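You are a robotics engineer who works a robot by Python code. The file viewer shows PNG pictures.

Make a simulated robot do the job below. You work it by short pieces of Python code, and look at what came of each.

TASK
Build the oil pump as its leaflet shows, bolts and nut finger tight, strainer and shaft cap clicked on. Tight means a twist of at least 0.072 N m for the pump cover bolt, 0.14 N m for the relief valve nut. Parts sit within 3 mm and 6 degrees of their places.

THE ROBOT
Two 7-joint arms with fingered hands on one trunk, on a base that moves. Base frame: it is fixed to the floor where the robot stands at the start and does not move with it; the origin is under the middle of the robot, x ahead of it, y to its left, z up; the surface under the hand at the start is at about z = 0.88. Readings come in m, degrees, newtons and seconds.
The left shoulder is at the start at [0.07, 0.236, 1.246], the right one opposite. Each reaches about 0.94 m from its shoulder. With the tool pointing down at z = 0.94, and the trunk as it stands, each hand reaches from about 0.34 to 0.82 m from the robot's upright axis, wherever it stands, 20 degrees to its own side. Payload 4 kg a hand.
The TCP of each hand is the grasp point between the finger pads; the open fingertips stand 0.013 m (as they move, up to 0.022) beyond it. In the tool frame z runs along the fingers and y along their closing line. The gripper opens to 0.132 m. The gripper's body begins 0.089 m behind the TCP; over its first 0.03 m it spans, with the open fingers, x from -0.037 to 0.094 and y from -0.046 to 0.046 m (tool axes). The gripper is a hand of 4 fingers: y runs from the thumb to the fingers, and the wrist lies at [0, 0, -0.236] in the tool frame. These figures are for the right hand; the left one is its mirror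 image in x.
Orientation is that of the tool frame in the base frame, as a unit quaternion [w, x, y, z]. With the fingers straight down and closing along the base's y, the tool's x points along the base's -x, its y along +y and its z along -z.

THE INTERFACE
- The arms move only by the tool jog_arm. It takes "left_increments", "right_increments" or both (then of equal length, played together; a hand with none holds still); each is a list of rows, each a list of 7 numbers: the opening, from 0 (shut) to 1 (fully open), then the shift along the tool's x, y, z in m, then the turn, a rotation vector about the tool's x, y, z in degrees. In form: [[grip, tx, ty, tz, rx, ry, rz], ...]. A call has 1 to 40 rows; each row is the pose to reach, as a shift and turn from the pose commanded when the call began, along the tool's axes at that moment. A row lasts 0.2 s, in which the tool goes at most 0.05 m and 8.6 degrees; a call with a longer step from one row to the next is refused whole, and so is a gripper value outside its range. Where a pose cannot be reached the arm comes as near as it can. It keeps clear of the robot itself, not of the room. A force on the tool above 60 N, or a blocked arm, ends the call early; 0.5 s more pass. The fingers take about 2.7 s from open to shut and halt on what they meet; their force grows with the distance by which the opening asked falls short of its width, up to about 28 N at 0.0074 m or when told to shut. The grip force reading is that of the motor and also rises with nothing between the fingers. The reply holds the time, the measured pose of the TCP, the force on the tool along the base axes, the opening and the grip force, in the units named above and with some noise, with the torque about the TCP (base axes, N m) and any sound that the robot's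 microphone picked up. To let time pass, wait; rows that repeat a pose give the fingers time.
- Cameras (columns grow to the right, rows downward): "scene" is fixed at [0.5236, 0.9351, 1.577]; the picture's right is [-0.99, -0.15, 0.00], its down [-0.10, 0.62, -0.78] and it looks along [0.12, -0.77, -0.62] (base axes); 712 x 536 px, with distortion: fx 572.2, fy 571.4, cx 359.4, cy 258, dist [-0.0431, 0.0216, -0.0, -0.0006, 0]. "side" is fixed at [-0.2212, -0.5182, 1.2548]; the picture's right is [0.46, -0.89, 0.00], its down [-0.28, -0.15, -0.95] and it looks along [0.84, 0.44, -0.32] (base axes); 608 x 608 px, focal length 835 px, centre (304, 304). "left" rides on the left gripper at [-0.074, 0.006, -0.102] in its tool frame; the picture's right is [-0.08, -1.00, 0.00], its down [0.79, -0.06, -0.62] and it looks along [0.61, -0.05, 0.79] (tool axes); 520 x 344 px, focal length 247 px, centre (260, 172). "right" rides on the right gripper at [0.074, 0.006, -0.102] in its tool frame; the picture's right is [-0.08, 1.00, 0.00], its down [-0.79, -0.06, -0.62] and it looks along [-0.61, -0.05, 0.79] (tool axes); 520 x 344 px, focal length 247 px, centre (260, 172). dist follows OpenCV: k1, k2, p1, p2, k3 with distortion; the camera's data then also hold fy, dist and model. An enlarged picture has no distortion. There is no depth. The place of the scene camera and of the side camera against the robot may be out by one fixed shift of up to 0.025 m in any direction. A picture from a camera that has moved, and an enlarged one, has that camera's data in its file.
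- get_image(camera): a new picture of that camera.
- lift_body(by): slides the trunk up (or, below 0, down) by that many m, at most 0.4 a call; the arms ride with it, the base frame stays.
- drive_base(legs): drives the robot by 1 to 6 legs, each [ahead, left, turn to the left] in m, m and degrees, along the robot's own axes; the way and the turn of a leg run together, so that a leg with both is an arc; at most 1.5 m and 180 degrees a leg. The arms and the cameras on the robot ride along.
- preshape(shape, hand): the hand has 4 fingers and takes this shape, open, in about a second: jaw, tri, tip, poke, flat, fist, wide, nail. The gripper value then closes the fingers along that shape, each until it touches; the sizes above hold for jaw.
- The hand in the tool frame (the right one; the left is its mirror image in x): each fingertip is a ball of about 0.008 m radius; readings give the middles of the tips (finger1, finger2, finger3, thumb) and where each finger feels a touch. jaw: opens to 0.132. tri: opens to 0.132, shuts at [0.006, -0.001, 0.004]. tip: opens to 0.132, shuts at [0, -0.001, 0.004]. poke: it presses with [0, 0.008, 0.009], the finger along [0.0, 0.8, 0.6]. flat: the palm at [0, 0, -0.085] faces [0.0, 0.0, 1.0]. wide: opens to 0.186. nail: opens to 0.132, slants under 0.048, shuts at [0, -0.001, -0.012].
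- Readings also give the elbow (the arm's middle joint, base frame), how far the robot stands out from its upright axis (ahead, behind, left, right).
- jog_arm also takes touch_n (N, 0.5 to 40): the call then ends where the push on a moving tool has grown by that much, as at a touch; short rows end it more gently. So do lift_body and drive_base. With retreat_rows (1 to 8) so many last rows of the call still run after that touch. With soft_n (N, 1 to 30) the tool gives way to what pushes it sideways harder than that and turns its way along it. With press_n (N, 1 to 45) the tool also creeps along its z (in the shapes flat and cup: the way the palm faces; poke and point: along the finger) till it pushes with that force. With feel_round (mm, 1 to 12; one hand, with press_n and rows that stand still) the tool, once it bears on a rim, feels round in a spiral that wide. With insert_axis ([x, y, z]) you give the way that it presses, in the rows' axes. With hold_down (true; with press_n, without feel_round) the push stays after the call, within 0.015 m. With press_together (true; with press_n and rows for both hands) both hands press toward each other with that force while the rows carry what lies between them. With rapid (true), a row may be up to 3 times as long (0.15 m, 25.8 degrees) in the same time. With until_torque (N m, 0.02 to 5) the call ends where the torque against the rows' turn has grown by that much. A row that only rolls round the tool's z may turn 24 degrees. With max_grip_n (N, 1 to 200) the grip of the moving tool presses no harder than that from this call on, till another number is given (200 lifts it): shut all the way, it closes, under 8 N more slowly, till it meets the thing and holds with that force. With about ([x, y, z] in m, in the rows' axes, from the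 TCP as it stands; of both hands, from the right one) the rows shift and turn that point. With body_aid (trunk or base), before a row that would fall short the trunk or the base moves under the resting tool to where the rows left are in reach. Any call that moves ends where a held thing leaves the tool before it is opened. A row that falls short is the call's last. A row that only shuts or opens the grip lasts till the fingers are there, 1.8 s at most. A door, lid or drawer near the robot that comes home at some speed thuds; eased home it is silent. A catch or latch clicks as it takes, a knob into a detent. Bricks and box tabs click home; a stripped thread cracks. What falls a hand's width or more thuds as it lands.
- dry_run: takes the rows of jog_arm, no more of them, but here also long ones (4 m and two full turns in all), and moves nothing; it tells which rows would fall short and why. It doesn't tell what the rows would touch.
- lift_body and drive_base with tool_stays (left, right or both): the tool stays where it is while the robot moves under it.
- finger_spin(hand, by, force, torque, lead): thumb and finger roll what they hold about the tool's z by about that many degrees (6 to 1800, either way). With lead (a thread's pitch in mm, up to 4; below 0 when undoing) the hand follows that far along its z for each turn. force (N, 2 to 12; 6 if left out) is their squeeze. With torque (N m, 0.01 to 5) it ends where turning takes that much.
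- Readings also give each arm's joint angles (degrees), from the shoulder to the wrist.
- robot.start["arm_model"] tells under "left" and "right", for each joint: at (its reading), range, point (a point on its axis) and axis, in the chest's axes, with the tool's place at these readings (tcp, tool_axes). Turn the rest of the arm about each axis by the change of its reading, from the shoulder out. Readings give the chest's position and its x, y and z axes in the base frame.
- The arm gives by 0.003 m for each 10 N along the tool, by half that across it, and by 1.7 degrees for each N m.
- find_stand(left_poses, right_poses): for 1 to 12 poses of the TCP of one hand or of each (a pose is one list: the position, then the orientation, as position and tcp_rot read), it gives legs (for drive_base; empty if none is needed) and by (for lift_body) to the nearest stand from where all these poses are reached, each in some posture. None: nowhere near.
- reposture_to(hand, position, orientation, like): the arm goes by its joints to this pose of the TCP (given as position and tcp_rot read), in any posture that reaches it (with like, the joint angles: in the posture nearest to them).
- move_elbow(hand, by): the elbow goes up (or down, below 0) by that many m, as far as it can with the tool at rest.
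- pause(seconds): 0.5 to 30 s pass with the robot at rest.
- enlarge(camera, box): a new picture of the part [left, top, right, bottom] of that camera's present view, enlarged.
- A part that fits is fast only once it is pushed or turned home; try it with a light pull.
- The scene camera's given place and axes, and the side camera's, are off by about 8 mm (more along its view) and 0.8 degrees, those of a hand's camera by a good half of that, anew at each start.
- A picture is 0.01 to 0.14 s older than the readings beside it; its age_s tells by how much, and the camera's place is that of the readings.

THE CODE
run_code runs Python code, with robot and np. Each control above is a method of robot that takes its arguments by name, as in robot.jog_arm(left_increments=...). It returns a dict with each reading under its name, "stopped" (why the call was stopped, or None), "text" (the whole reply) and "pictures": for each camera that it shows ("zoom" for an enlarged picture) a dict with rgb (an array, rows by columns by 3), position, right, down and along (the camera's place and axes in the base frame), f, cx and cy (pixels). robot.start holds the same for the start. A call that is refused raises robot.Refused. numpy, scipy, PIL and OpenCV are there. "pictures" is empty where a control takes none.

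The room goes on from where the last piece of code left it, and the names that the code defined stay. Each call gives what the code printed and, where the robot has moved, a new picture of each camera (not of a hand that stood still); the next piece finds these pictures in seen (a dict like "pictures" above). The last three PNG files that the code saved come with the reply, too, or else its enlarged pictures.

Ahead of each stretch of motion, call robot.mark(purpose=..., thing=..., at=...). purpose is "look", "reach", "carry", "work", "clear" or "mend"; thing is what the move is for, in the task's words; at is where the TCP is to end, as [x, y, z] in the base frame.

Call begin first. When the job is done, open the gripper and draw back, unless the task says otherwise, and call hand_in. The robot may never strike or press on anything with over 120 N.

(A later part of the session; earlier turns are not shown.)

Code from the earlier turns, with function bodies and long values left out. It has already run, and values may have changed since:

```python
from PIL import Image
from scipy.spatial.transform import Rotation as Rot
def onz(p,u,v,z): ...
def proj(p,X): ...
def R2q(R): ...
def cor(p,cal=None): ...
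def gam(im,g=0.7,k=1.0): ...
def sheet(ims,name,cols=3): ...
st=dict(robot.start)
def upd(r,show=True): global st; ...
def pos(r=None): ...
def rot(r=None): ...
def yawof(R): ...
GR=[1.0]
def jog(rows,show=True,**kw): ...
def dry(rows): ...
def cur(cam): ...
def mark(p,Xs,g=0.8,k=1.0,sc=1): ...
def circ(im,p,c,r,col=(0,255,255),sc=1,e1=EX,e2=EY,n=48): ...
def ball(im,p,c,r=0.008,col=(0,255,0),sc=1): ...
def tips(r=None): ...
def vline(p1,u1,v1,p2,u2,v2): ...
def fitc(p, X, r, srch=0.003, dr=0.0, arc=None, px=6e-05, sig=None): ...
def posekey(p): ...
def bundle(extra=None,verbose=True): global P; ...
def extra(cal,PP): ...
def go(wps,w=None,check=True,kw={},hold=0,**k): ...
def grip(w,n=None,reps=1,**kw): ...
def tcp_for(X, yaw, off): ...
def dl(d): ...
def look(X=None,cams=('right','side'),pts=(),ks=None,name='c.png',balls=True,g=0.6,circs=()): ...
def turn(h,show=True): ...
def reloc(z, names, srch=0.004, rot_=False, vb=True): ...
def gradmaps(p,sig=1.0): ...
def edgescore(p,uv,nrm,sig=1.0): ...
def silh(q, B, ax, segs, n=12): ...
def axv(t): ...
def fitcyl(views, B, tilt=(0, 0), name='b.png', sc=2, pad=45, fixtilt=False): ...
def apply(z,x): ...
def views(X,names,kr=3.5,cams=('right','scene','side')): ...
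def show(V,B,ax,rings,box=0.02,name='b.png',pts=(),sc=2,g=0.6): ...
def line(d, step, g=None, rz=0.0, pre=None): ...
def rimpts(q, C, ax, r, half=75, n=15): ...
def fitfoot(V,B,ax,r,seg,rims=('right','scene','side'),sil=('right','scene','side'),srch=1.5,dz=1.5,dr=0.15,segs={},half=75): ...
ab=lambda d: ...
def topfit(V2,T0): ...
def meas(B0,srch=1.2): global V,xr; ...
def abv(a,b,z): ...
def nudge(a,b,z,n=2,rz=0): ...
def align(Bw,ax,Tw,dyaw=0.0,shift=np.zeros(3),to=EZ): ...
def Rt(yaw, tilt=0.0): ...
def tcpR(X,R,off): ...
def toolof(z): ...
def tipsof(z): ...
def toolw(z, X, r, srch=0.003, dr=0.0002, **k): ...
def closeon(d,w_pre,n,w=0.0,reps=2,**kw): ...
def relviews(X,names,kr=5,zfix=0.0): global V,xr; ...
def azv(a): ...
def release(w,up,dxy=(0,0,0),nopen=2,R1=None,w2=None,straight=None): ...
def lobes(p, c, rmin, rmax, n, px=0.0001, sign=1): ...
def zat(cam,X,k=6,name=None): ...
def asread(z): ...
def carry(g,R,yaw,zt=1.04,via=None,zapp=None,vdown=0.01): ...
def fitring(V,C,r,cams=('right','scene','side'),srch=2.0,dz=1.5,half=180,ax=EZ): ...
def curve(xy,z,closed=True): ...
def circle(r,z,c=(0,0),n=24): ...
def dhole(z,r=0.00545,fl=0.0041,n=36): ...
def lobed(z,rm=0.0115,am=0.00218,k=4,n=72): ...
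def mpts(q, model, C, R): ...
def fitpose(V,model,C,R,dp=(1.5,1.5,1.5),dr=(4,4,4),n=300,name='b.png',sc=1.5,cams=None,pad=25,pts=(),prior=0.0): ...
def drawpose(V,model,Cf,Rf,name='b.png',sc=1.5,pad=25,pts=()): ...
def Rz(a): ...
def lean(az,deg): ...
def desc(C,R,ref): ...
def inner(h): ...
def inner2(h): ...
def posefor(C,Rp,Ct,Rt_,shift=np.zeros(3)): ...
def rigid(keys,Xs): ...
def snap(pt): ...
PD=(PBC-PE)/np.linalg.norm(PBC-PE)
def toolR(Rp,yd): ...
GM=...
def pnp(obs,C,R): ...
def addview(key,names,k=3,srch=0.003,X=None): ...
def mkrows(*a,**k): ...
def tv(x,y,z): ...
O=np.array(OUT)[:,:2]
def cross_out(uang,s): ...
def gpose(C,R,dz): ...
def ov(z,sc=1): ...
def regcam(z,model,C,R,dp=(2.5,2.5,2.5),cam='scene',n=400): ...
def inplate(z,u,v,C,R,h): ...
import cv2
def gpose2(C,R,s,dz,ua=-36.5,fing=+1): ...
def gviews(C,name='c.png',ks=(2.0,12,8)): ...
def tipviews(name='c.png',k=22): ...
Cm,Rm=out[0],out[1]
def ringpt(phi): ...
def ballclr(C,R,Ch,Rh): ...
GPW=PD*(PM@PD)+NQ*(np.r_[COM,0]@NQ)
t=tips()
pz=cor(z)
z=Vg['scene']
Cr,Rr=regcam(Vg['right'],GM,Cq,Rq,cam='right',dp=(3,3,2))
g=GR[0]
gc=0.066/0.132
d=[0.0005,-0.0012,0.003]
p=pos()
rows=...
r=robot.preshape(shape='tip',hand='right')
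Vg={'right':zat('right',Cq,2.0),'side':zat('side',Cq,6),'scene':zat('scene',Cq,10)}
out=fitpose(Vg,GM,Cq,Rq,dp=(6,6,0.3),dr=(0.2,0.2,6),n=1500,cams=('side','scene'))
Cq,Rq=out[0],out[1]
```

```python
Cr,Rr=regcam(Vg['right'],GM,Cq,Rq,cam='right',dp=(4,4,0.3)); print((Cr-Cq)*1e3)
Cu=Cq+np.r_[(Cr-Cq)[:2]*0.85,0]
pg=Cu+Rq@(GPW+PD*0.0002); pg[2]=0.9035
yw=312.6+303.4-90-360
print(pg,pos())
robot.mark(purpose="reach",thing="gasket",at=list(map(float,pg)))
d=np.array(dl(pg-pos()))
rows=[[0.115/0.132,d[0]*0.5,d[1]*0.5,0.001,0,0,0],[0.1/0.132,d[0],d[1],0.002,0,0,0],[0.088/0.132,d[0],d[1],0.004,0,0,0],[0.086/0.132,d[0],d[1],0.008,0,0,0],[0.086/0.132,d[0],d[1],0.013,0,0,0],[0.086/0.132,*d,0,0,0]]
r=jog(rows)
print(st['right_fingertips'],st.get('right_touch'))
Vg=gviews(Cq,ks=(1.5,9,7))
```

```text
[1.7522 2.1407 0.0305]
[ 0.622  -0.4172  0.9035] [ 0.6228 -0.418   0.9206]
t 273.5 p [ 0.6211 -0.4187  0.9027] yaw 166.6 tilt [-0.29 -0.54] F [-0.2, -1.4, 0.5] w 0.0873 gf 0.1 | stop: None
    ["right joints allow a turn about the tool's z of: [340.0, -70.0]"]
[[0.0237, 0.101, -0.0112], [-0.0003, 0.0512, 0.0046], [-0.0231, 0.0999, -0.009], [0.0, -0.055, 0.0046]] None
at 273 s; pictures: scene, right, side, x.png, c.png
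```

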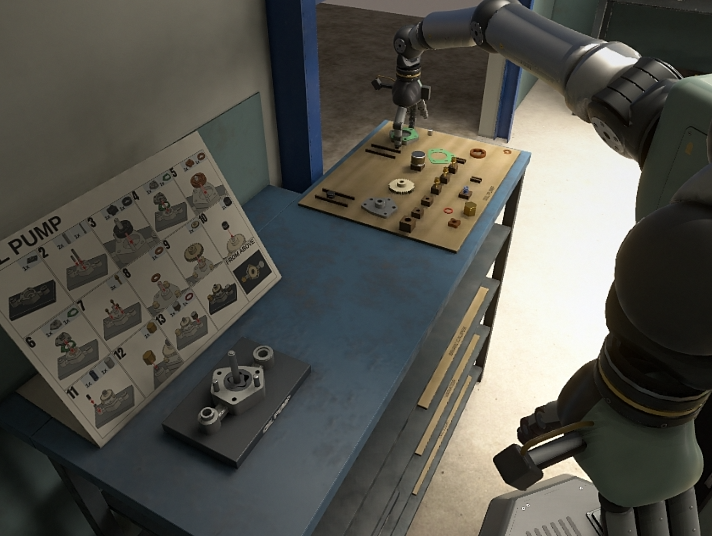

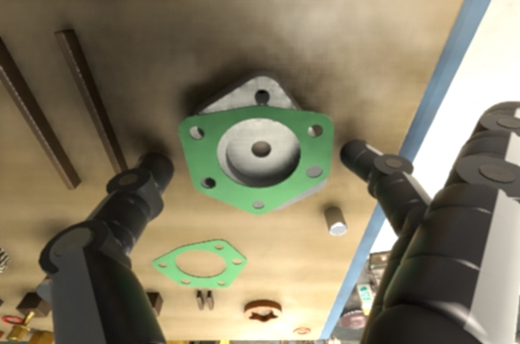

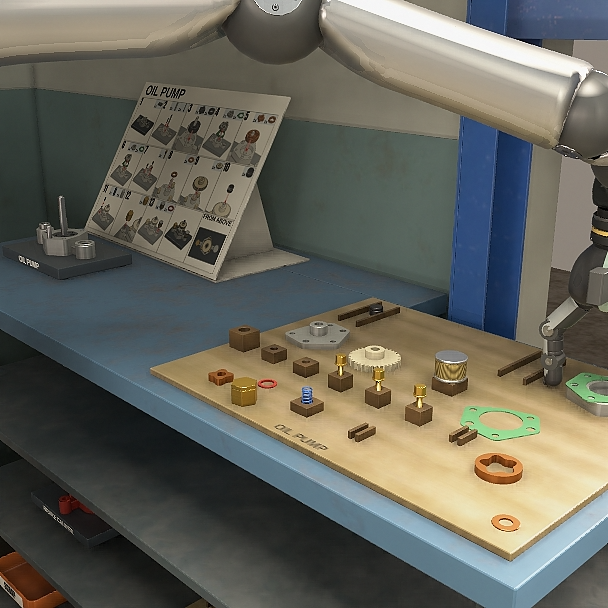

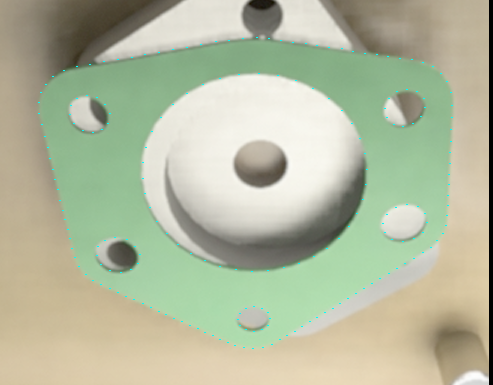

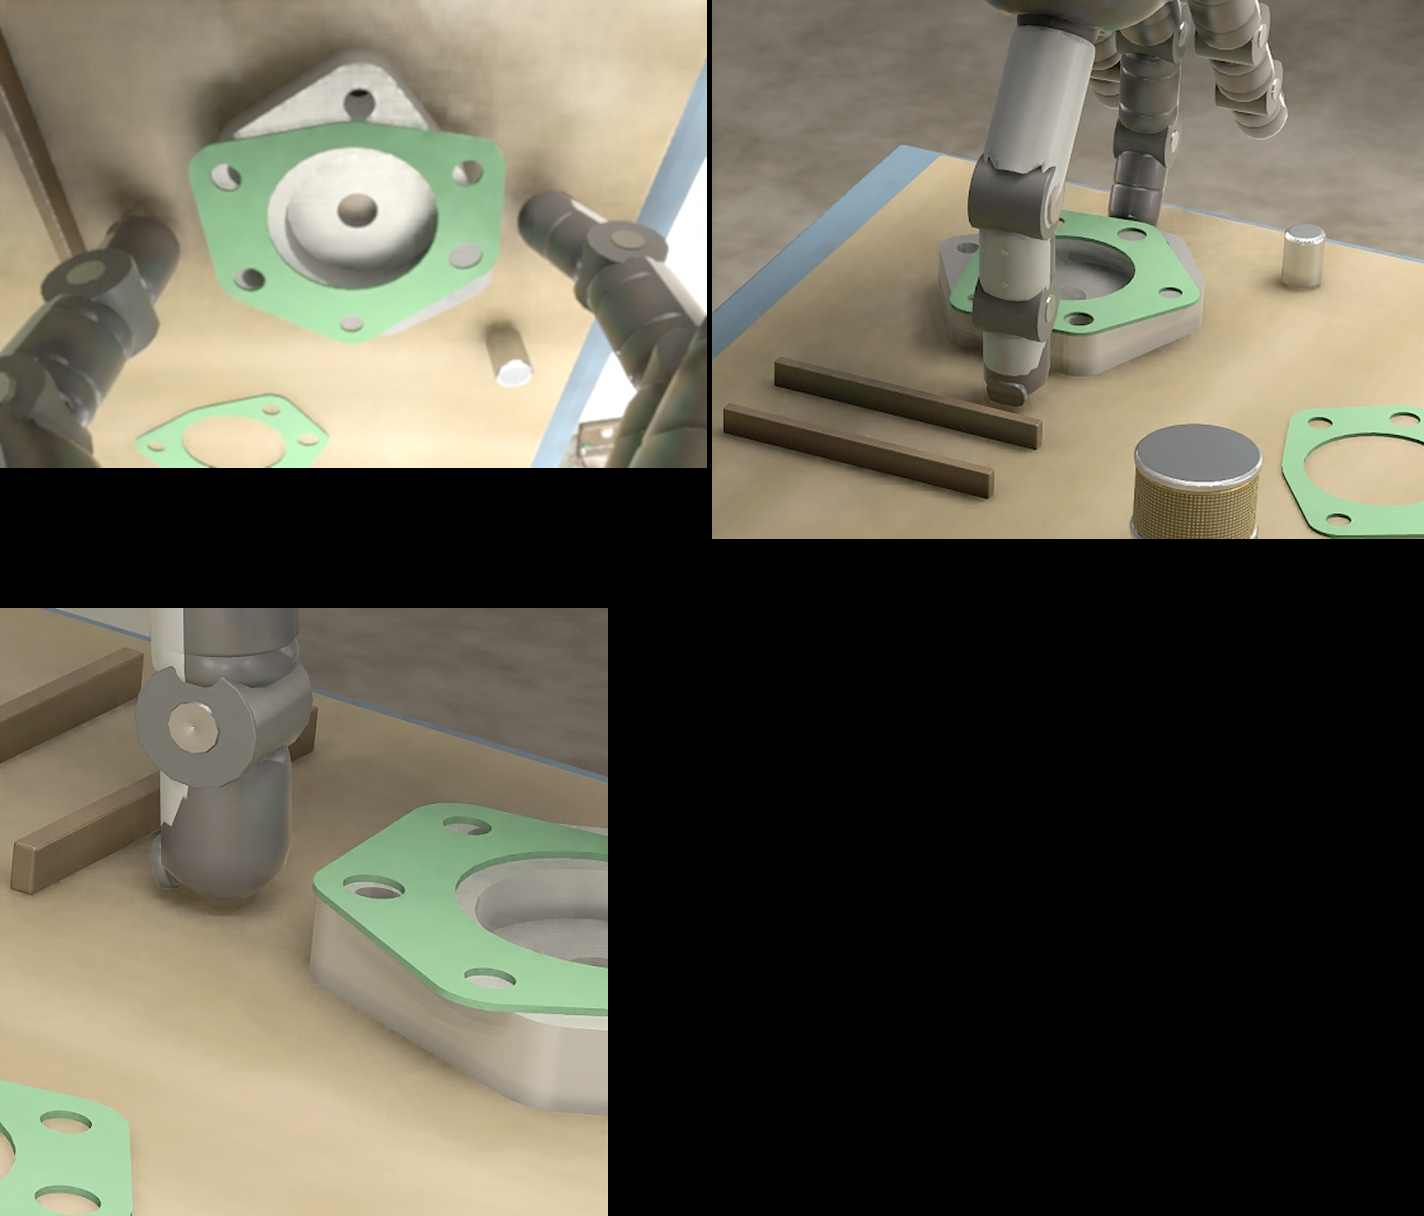

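```python
gc=0.066/0.132
r=jog([[0.080/0.132,0,0,0,0,0,0],[gc,0,0,0,0,0,0],[gc,0,0,0,0,0,0]],max_grip_n=2)
print(st['right_fingertips'],st.get('right_touch'))
if st.get('right_touch') and st['right_grip_width']>0.070:
    robot.mark(purpose="carry",thing="gasket",at=list(map(float,pos()+[0,0,0.015])))
    r=jog([[gc,0,0,-h*1e-3,0,0,0] for h in (2,5,10,15)])
    print(st['right_fingertips'],st.get('right_touch'))
Vg=gviews(Cq+[0,0,0.01],ks=(1.5,9,7))
```

```text
t 275.4 p [ 0.6212 -0.4186  0.9029] yaw 166.6 tilt [-0.18 -0.56] F [-0.4, 0.0, -0.3] w 0.0667 gf 1.9 | stop: None
    ['left_mean force: [-0.01, 0.25, 0.23]', 'right_mean force: [-0.21, -0.21, -0.2]', 'right_touch: [-, [-0.0018, 0.0319, 0.0027], -, -]', "right joints allow a turn about the tool's z of: [340.0, -70.0]"]
[[0.023, 0.0977, -0.0079], [-0.0001, 0.0387, 0.0055], [-0.0231, 0.0999, -0.009], [0.0, -0.0453, 0.0038]] [None, [-0.0018, 0.0319, 0.0027], None, None]
at 275 s; pictures: scene, right, side, c.png
```

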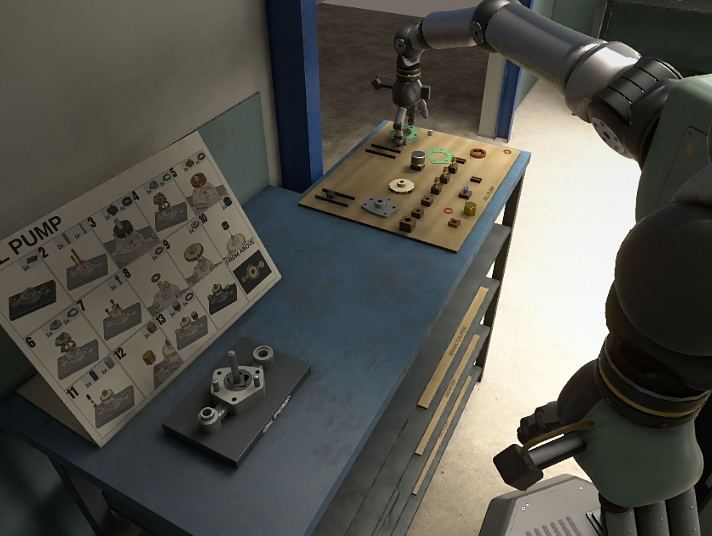

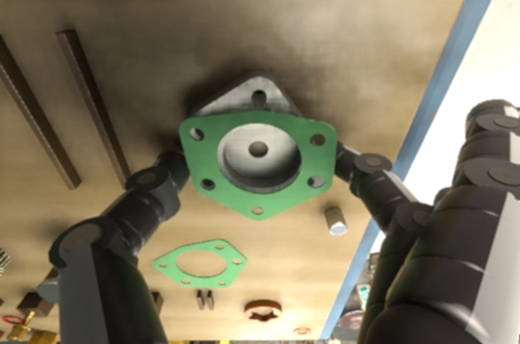

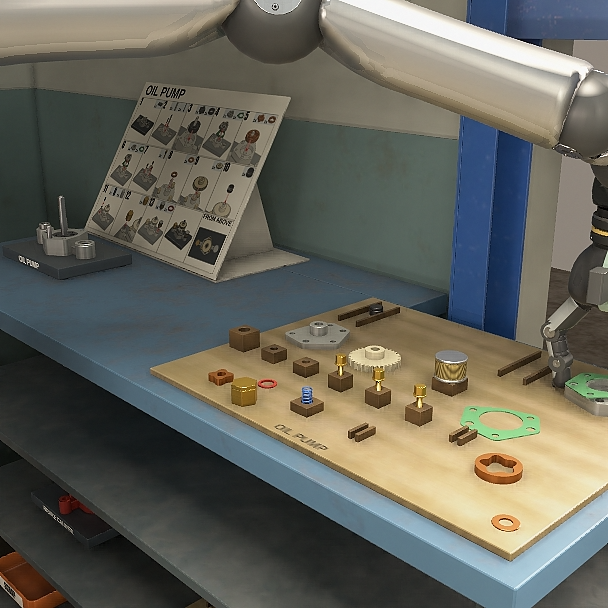

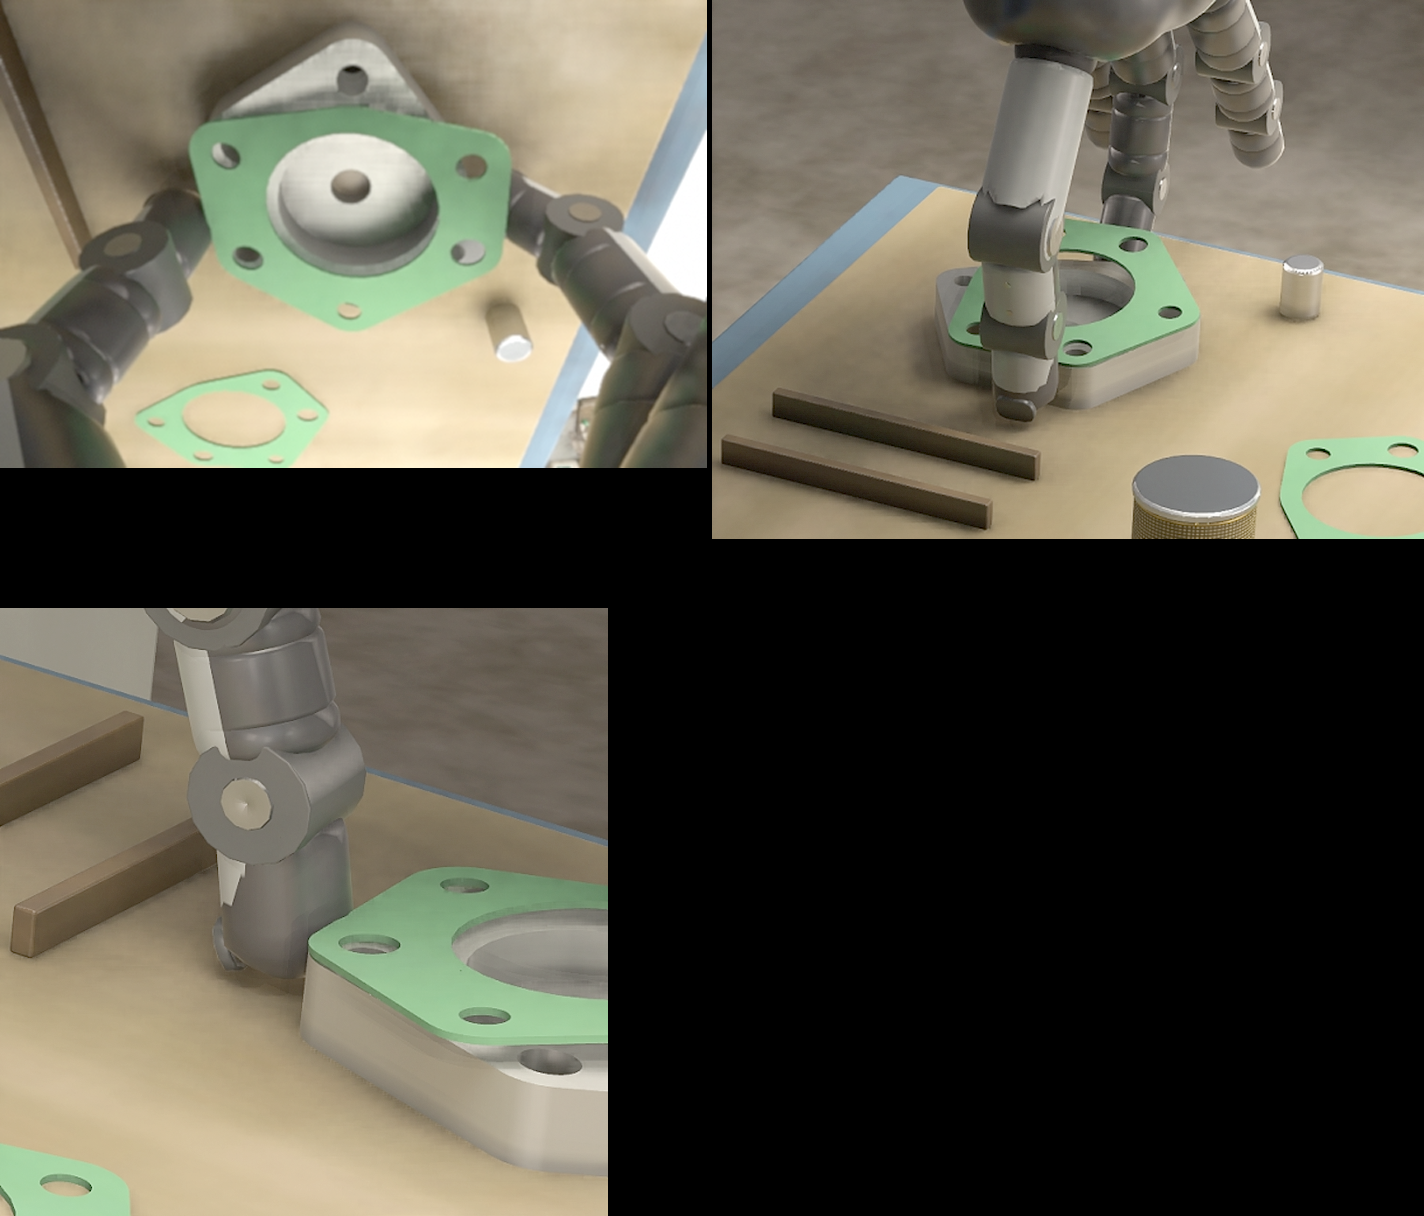

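```python
def toolpt(z,u,v,x0):
    p=cor(z); d=np.array(p['along'])+np.array(p['right'])*(u-p['cx'])/p['f']+np.array(p['down'])*(v-p['cy'])/p['f']
    o=rot().T@(np.array(p['position'])-pos()); d=rot().T@d
    return (o+d*(x0-o[0])/d[0])*1e3
zr=Vg['right']
print('finger knuckle',toolpt(zr,583/1.36,211/1.36,0.009).round(1),'thumb knuckle',toolpt(zr,124/1.36,244/1.36,0.0105).round(1))
robot.mark(purpose="carry",thing="gasket",at=list(map(float,pos()+[0,0,0.008])))
r=jog([[gc,0,0,-h*1e-3,0,0,0] for h in (1.5,3.5,6,8,8,8)])
print(st['right_fingertips'],st.get('right_touch'))
Vg=gviews(Cq+[0,0,0.01],ks=(1.5,9,7))
```

```text
finger knuckle [  9.   49.8 -14.6] thumb knuckle [ 10.5 -50.  -17.6]
t 277.1 p [ 0.6203 -0.4183  0.9132] yaw 166.6 tilt [-0.18 -0.56] F [0.6, 0.4, 0.2] w 0.0663 gf 0.1 | stop: stopped in row 6 (right hand): the held thing left the tool; the commanded pose is now the measured one
    ['left_mean force: [0.06, -0.03, -0.15]', 'right_mean force: [0.01, 0.43, 0.38]', "right joints allow a turn about the tool's z of: [340.0, -70.0]", 'stopped in row 6 (right hand): the held thing left the tool; the commanded pose is now the measured one']
[[0.0231, 0.1035, -0.0133], [0.0004, 0.0409, 0.0048], [-0.0228, 0.1033, -0.0119], [0.0, -0.0431, 0.0039]] None
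at 277 s; pictures: scene, right, side, c.png
```

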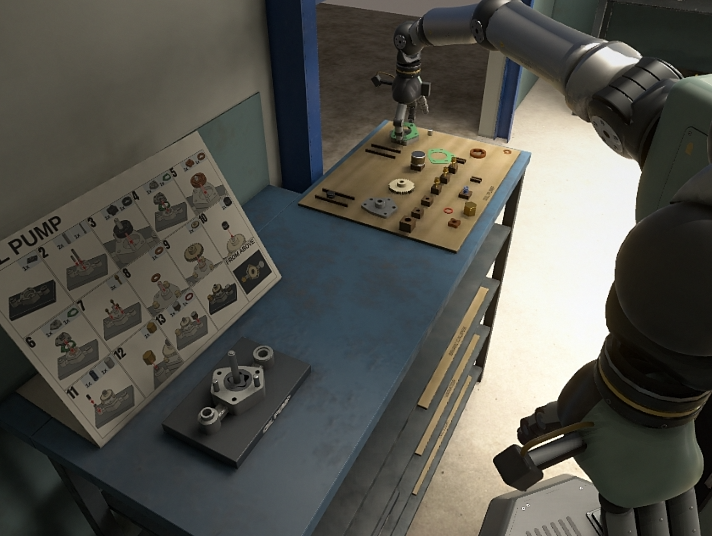

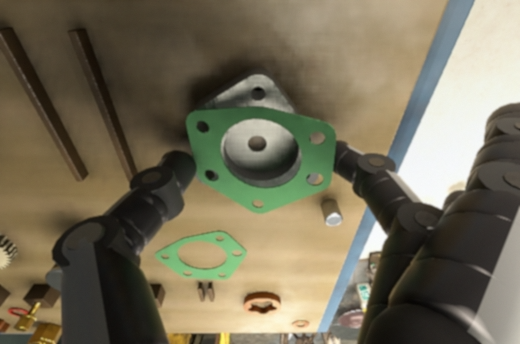

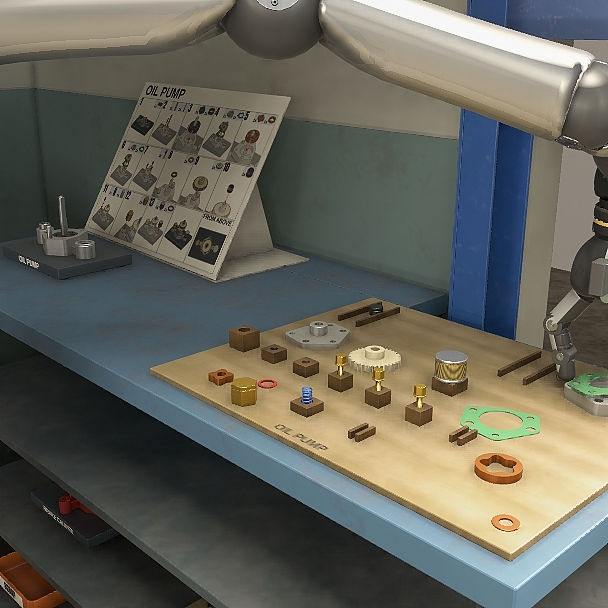

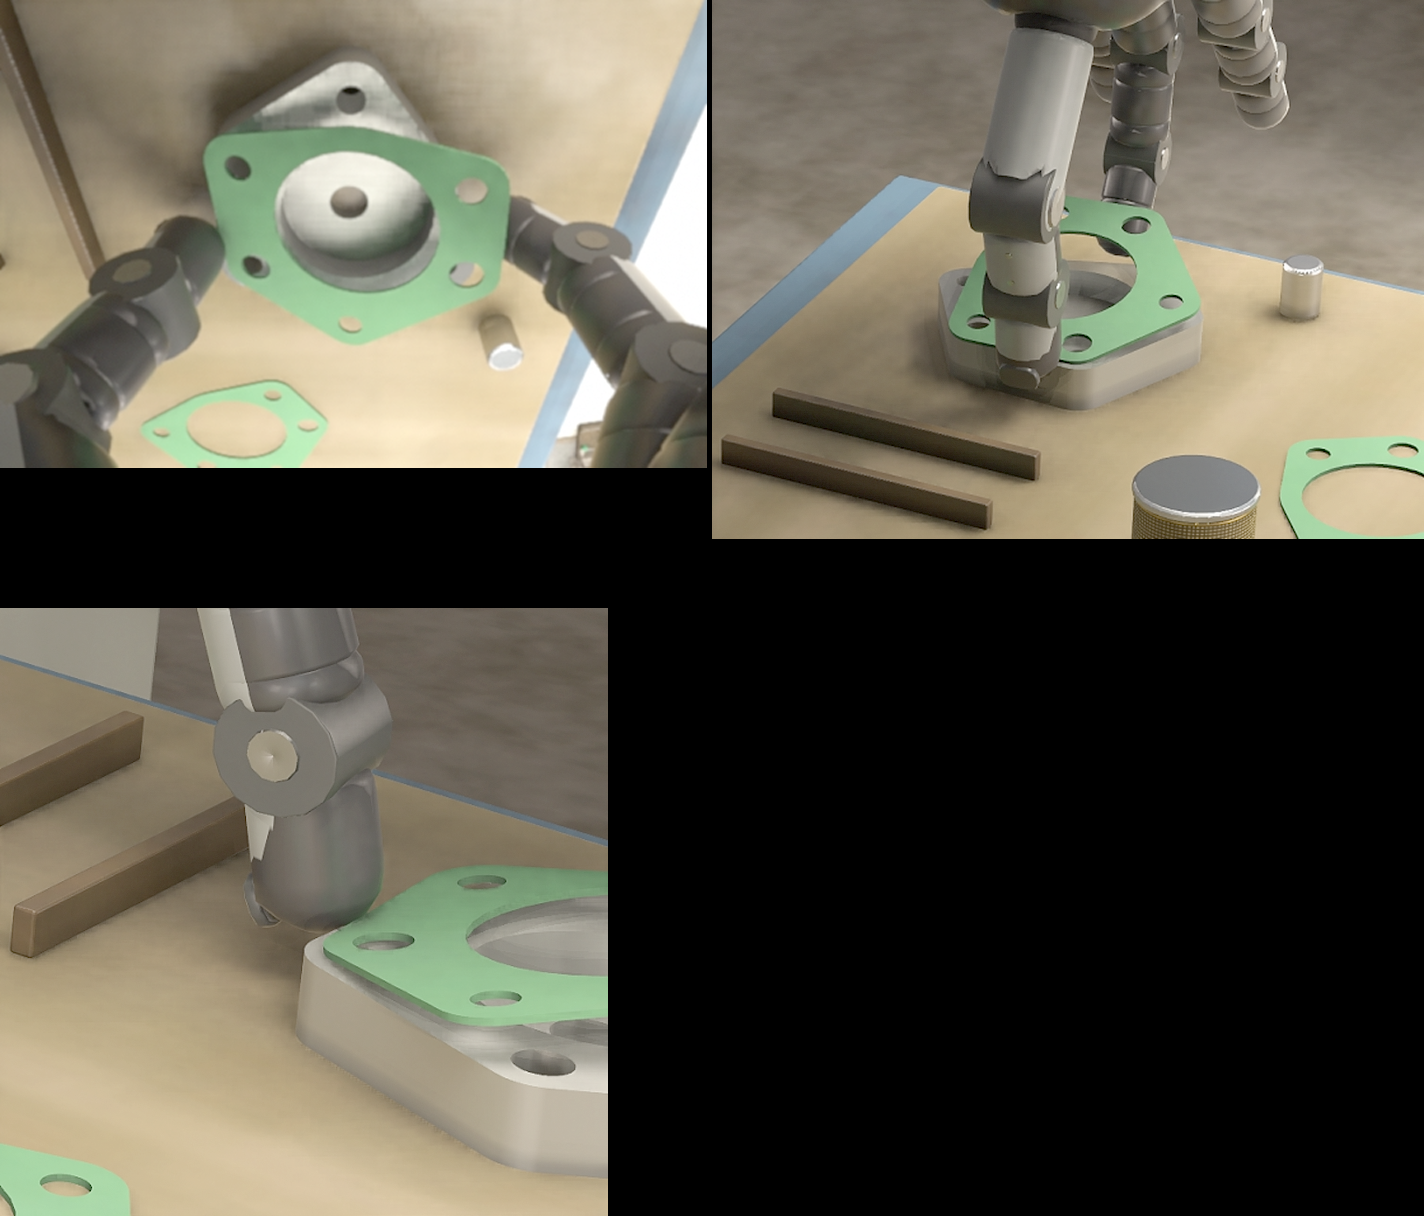

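```python
robot.mark(purpose="mend",thing="gasket",at=list(map(float,pos()+[0,0,0.015])))
rows=[[gc,0,0.0005,0.003,0,0,0],[0.069/0.132,0,0.001,0.006,0,0,0],[0.072/0.132,0,0.001,0.008,0,0,0],[0.076/0.132,0,0.001,0.008,0,0,0],[0.082/0.132,0,0.001,0.006,0,0,0],[0.09/0.132,0,0.001,0.0,0,0,0],[0.099/0.132,0,0,-0.01,0,0,0],[0.108/0.132,0,0,-0.02,0,0,0]]
r=jog(rows)
r=robot.preshape(shape='nail',hand='right'); upd(r); GR[0]=min(1,st['right_grip_width']/0.132)
Vg={'right':zat('right',Cq,2.2),'side':zat('side',Cq,6),'scene':zat('scene',Cq,10)}
out=fitpose(Vg,GM,Cq,Rq,dp=(7,7,0.3),dr=(0.2,0.2,6),n=2000,cams=('side','scene'))
Cq,Rq=out[0],out[1]; desc(Cq,Rq,Cm)
sheet([gam(Vg[c]['rgb'],0.7) for c in ('right','scene','side')],'c.png',2)
```

```text
t 279.4 p [ 0.6209 -0.417   0.9325] yaw 166.6 tilt [-0.18 -0.56] F [-0.6, 0.3, -0.1] w 0.1008 gf 0.2 | stop: None
    ["right joints allow a turn about the tool's z of: [350.0, -80.0]"]
t 280.4 p [ 0.6214 -0.4174  0.9319] yaw 166.6 tilt [-0.18 -0.56] F [0.6, -0.1, 0.5] w 0.1315 gf 0.1 | stop: None
at [-5.91  2.98  1.15] lean 0.2 toward -36 turn 306.1
at 280 s; pictures: scene, right, side, b.png, c.png
```

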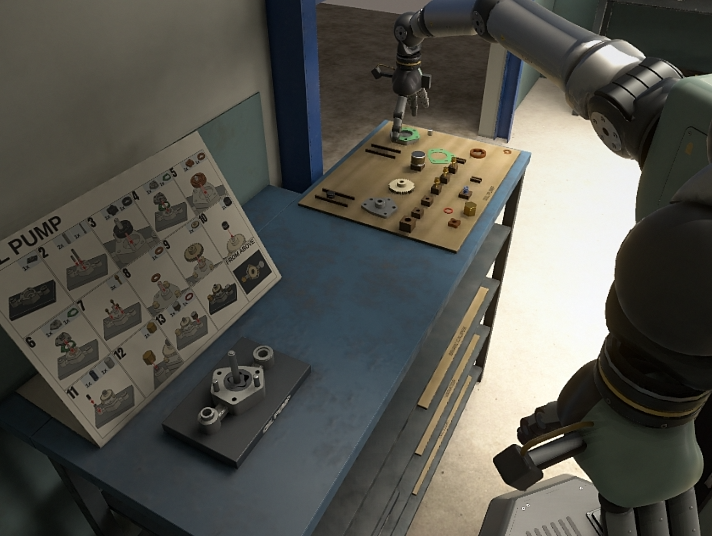

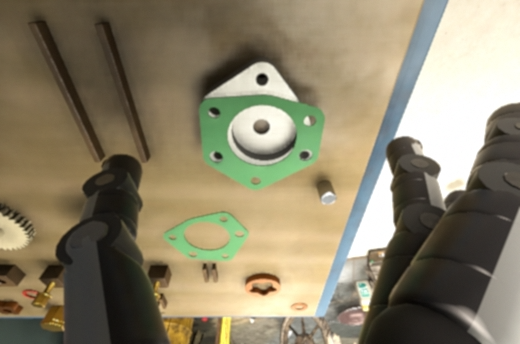

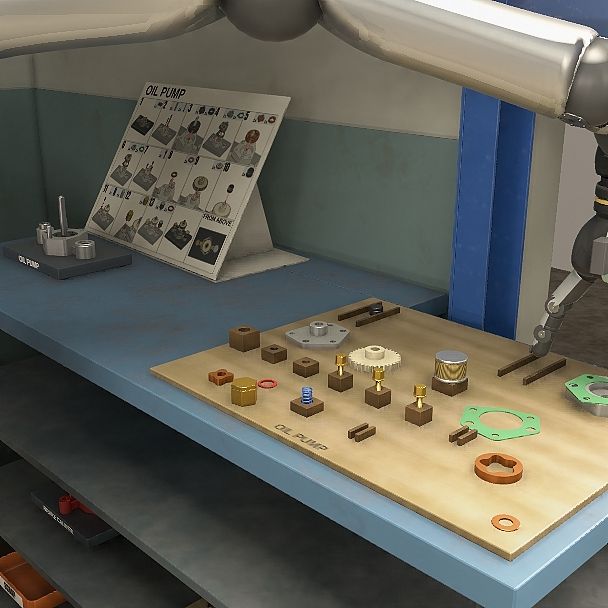

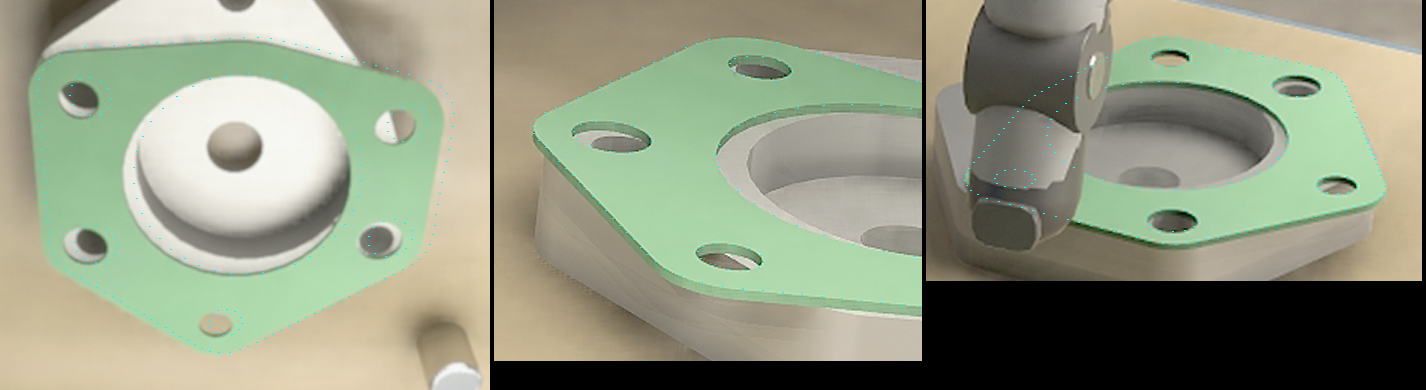

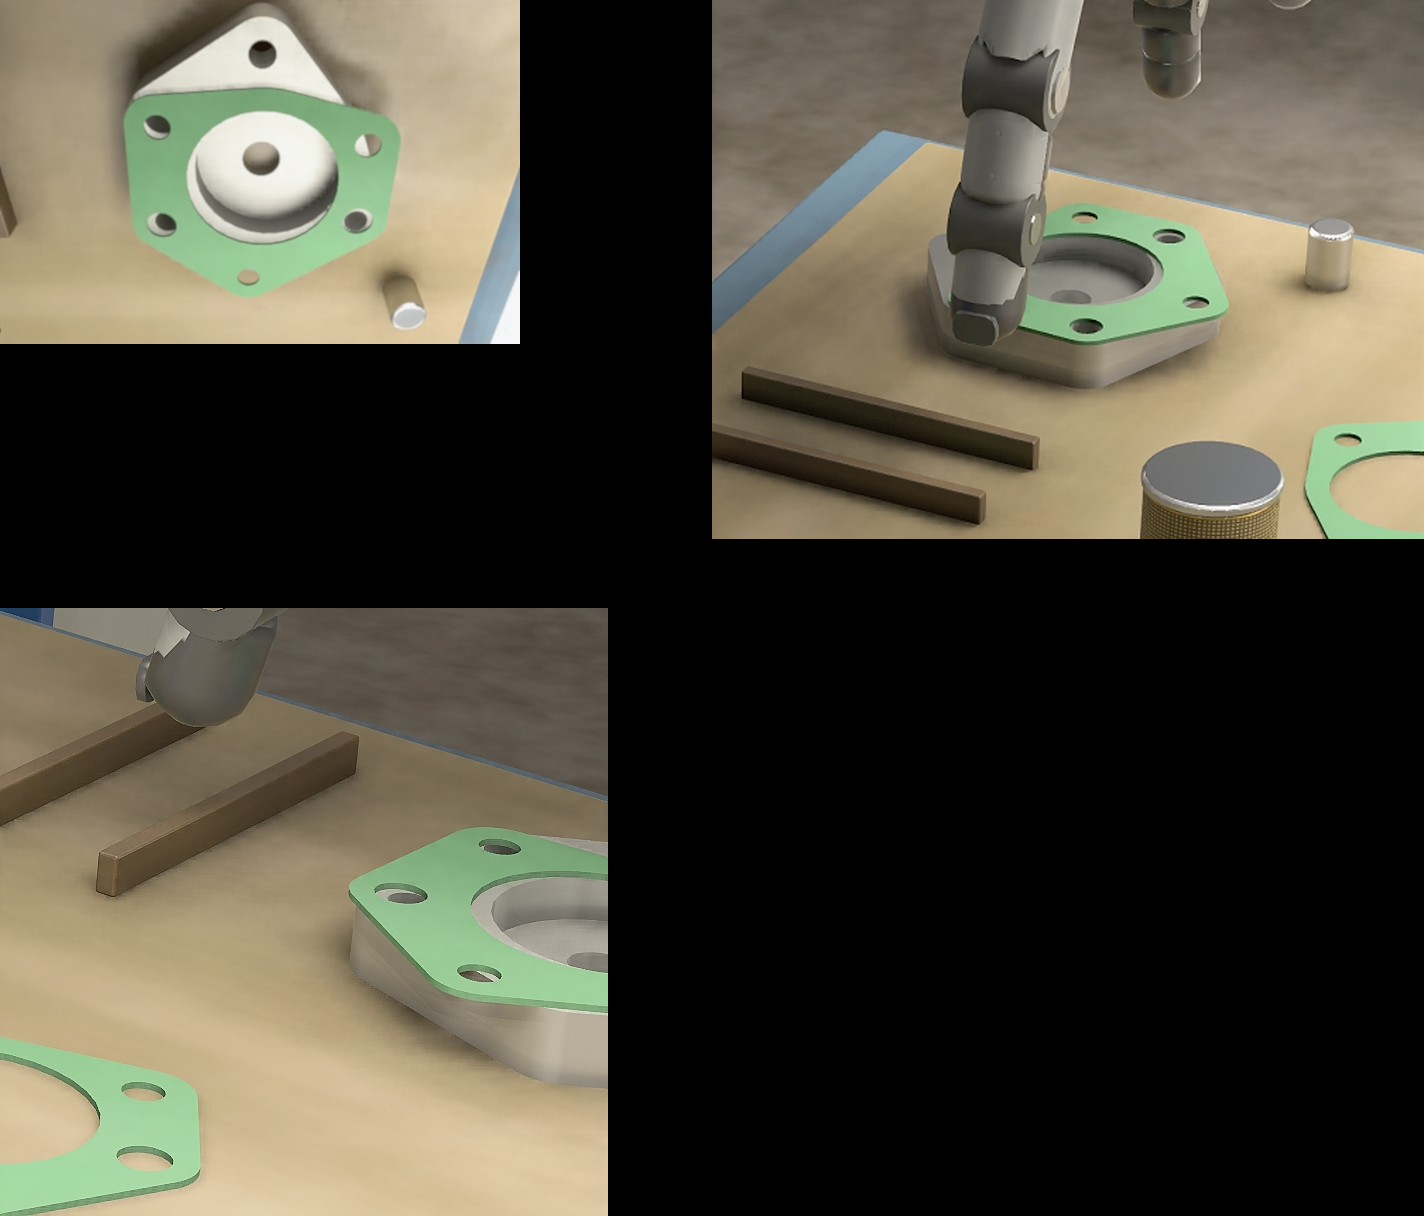

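```python
# housing: fit bottom outline + hole A + shaft hole, gasket hides the rest
Hm=[curve(O,-0.0134)] if False else None
zr=Vg['right']; Cr,Rr=regcam(zr,GM,Cq,Rq,cam='right',dp=(3,3,0.3)); off=Cr-Cq
pr=cor(zr)
hA=onz(pr,262,53,0.9016)-off; hS=onz(pr,261,158,0.9016-0.008)-off
print(hA,hS)
d=hA-hS; turnm=np.degrees(np.arctan2(d[1],d[0]))-90; print(np.linalg.norm(d[:2]),turnm%360)
Cm=np.r_[hS[:2],0.9016]; Rm=Rz(turnm)
def sd(q):
    q=np.array(q[:2],np.float32)
    return cv2.pointPolygonTest((O*1e3).astype(np.float32),(float(q[0]*1e3),float(q[1]*1e3)),True)
for s in (6,9.5,13):
    x_=cross_out(-36.5,s*1e-3)
    print(s,[round(sd(Rm.T@(Cq+Rq@(azv(-36.5)*s*1e-3+azv(53.5)*v_)-Cm)),1) for v_ in x_],np.round(np.array(x_)*1e3,1))
pts=[Cm+Rm@np.r_[o,-0.0134] for o in O]
sheet([np.array(mark(Vg['side'],pts,0.7,1.0,1.2)),np.array(mark(Vg['scene'],pts,0.7,1.0,1.2))],'c.png',2)
```

```text
[ 0.6541 -0.4312  0.9015] [ 0.6236 -0.4211  0.8935]
0.03209491431820137 251.73454837656288
6 [0.8, 13.7] [-32.9  28.3]
9.5 [0.6, 13.8] [-32.   27.3]
13 [0.5, 11.0] [-31.  26.]
at 280 s; pictures: x.png, c.png
```

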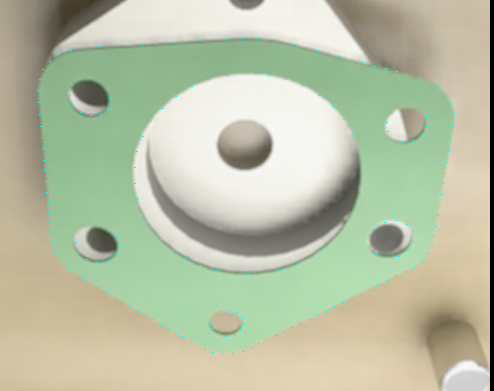

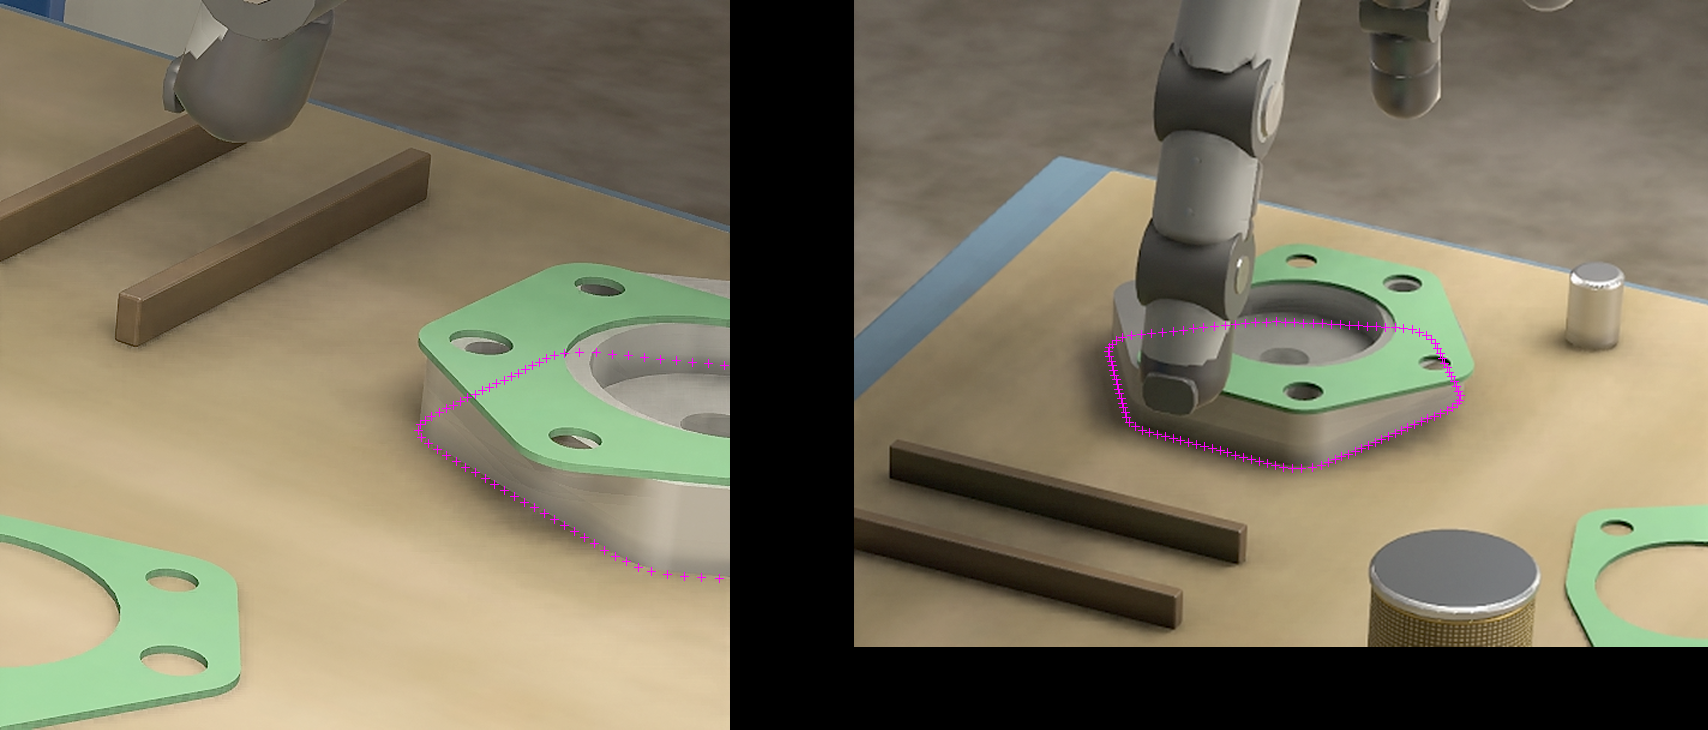

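```python
Cu=Cq+np.r_[off[:2]*0.5,0]
pg,Rg=gpose2(Cu,Rz(306.1),0.0095,0.0105,fing=-1)
pg=pg+Rg[:,1]*0.0003
Rg=Rg@Rot.from_rotvec([np.radians(0.8),0,0]).as_matrix()
print(pg,yawof(Rg),Rg[:,1])
robot.mark(purpose="reach",thing="gasket",at=list(map(float,pg)))
p=pos()
rows=mkrows([np.r_[pg[:2],0.932],pg],g1=0.054/0.132,R1=Rg,rspan=(0,0.7),gspan=(0,0.75),acc=0.004,vmax=0.003,rnd=0.005)
print(len(rows)); print(np.round(rows,3))
```

```text
[ 0.6166 -0.4274  0.9134] 89.60000000000004 [-0.9999  0.007  -0.014 ]
14
[[ 0.964 -0.     0.001  0.     0.071  0.011  4.536]
 [ 0.911 -0.001  0.003  0.     0.187  0.029 11.996]
 [ 0.858 -0.001  0.005  0.     0.303  0.047 19.456]
 [ 0.805 -0.001  0.007  0.     0.42   0.065 26.916]
 [ 0.751 -0.002  0.008  0.     0.536  0.083 34.377]
 [ 0.698 -0.002  0.01   0.002  0.652  0.101 41.837]
 [ 0.645 -0.002  0.011  0.003  0.768  0.119 49.297]
 [ 0.592 -0.002  0.011  0.005  0.885  0.137 56.757]
 [ 0.539 -0.002  0.011  0.007  1.001  0.155 64.218]
 [ 0.486 -0.002  0.011  0.009  1.117  0.173 71.678]
 [ 0.425 -0.002  0.011  0.011  1.2    0.186 76.961]
 [ 0.409 -0.002  0.011  0.014  1.2    0.186 76.961]
 [ 0.409 -0.002  0.011  0.017  1.2    0.186 76.961]
 [ 0.409 -0.002  0.011  0.019  1.2    0.186 76.961]]
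at 280 s; pictures: none, as the robot has not moved
```

```python
r=jog(rows+[rows[-1]],max_grip_n=4)
print(st['right_fingertips'])
def wview(C,name='c.png',kr=2.0,ks=12):
    zr=zat('right',C,kr); zs=zat('scene',C,ks)
    Image.fromarray(np.vstack([np.pad(np.array(mark(zr,[],0.6,1.0,2.0)),((0,0),(0,384),(0,0))),np.array(mark(zs,[],0.6,1.0,2))[250:850]])).save(name)
    return {'right':zr,'scene':zs}
Vg=wview(pg-[0,0,0.008])
Cr,Rr=regcam(Vg['right'],GM,Cq,Rq,cam='right',dp=(3,3,1.5),n=600); print((Cr-Cq)*1e3)
for s in (6,9.5):
    print([(rot().T@(Cr+Rr@(azv(-36.5)*s*1e-3+azv(53.5)*v_)-pos())*1e3).round(1) for v_ in cross_out(-36.5,s*1e-3)])
```

```text
t 283.8 p [ 0.6178 -0.4283  0.9132] yaw 89.6 tilt [0.81 0.16] F [0.8, 1.1, -0.5] w 0.0549 gf 0.0 | stop: None
    ["right joints allow a turn about the tool's z of: [260.0, -150.0]"]
[[0.0236, 0.0988, -0.0095], [-0.001, 0.0338, -0.0058], [-0.0229, 0.1012, -0.0095], [0.0004, -0.0362, -0.0079]]
[ 1.5519  0.584  -0.1601]
[array([-4.2, 30.1,  9.9]), array([ -4. , -31.1,  11. ])]
[array([-0.7, 29.2,  9.9]), array([ -0.5, -30.1,  11. ])]
at 284 s; pictures: scene, right, side, c.png, x.png
```

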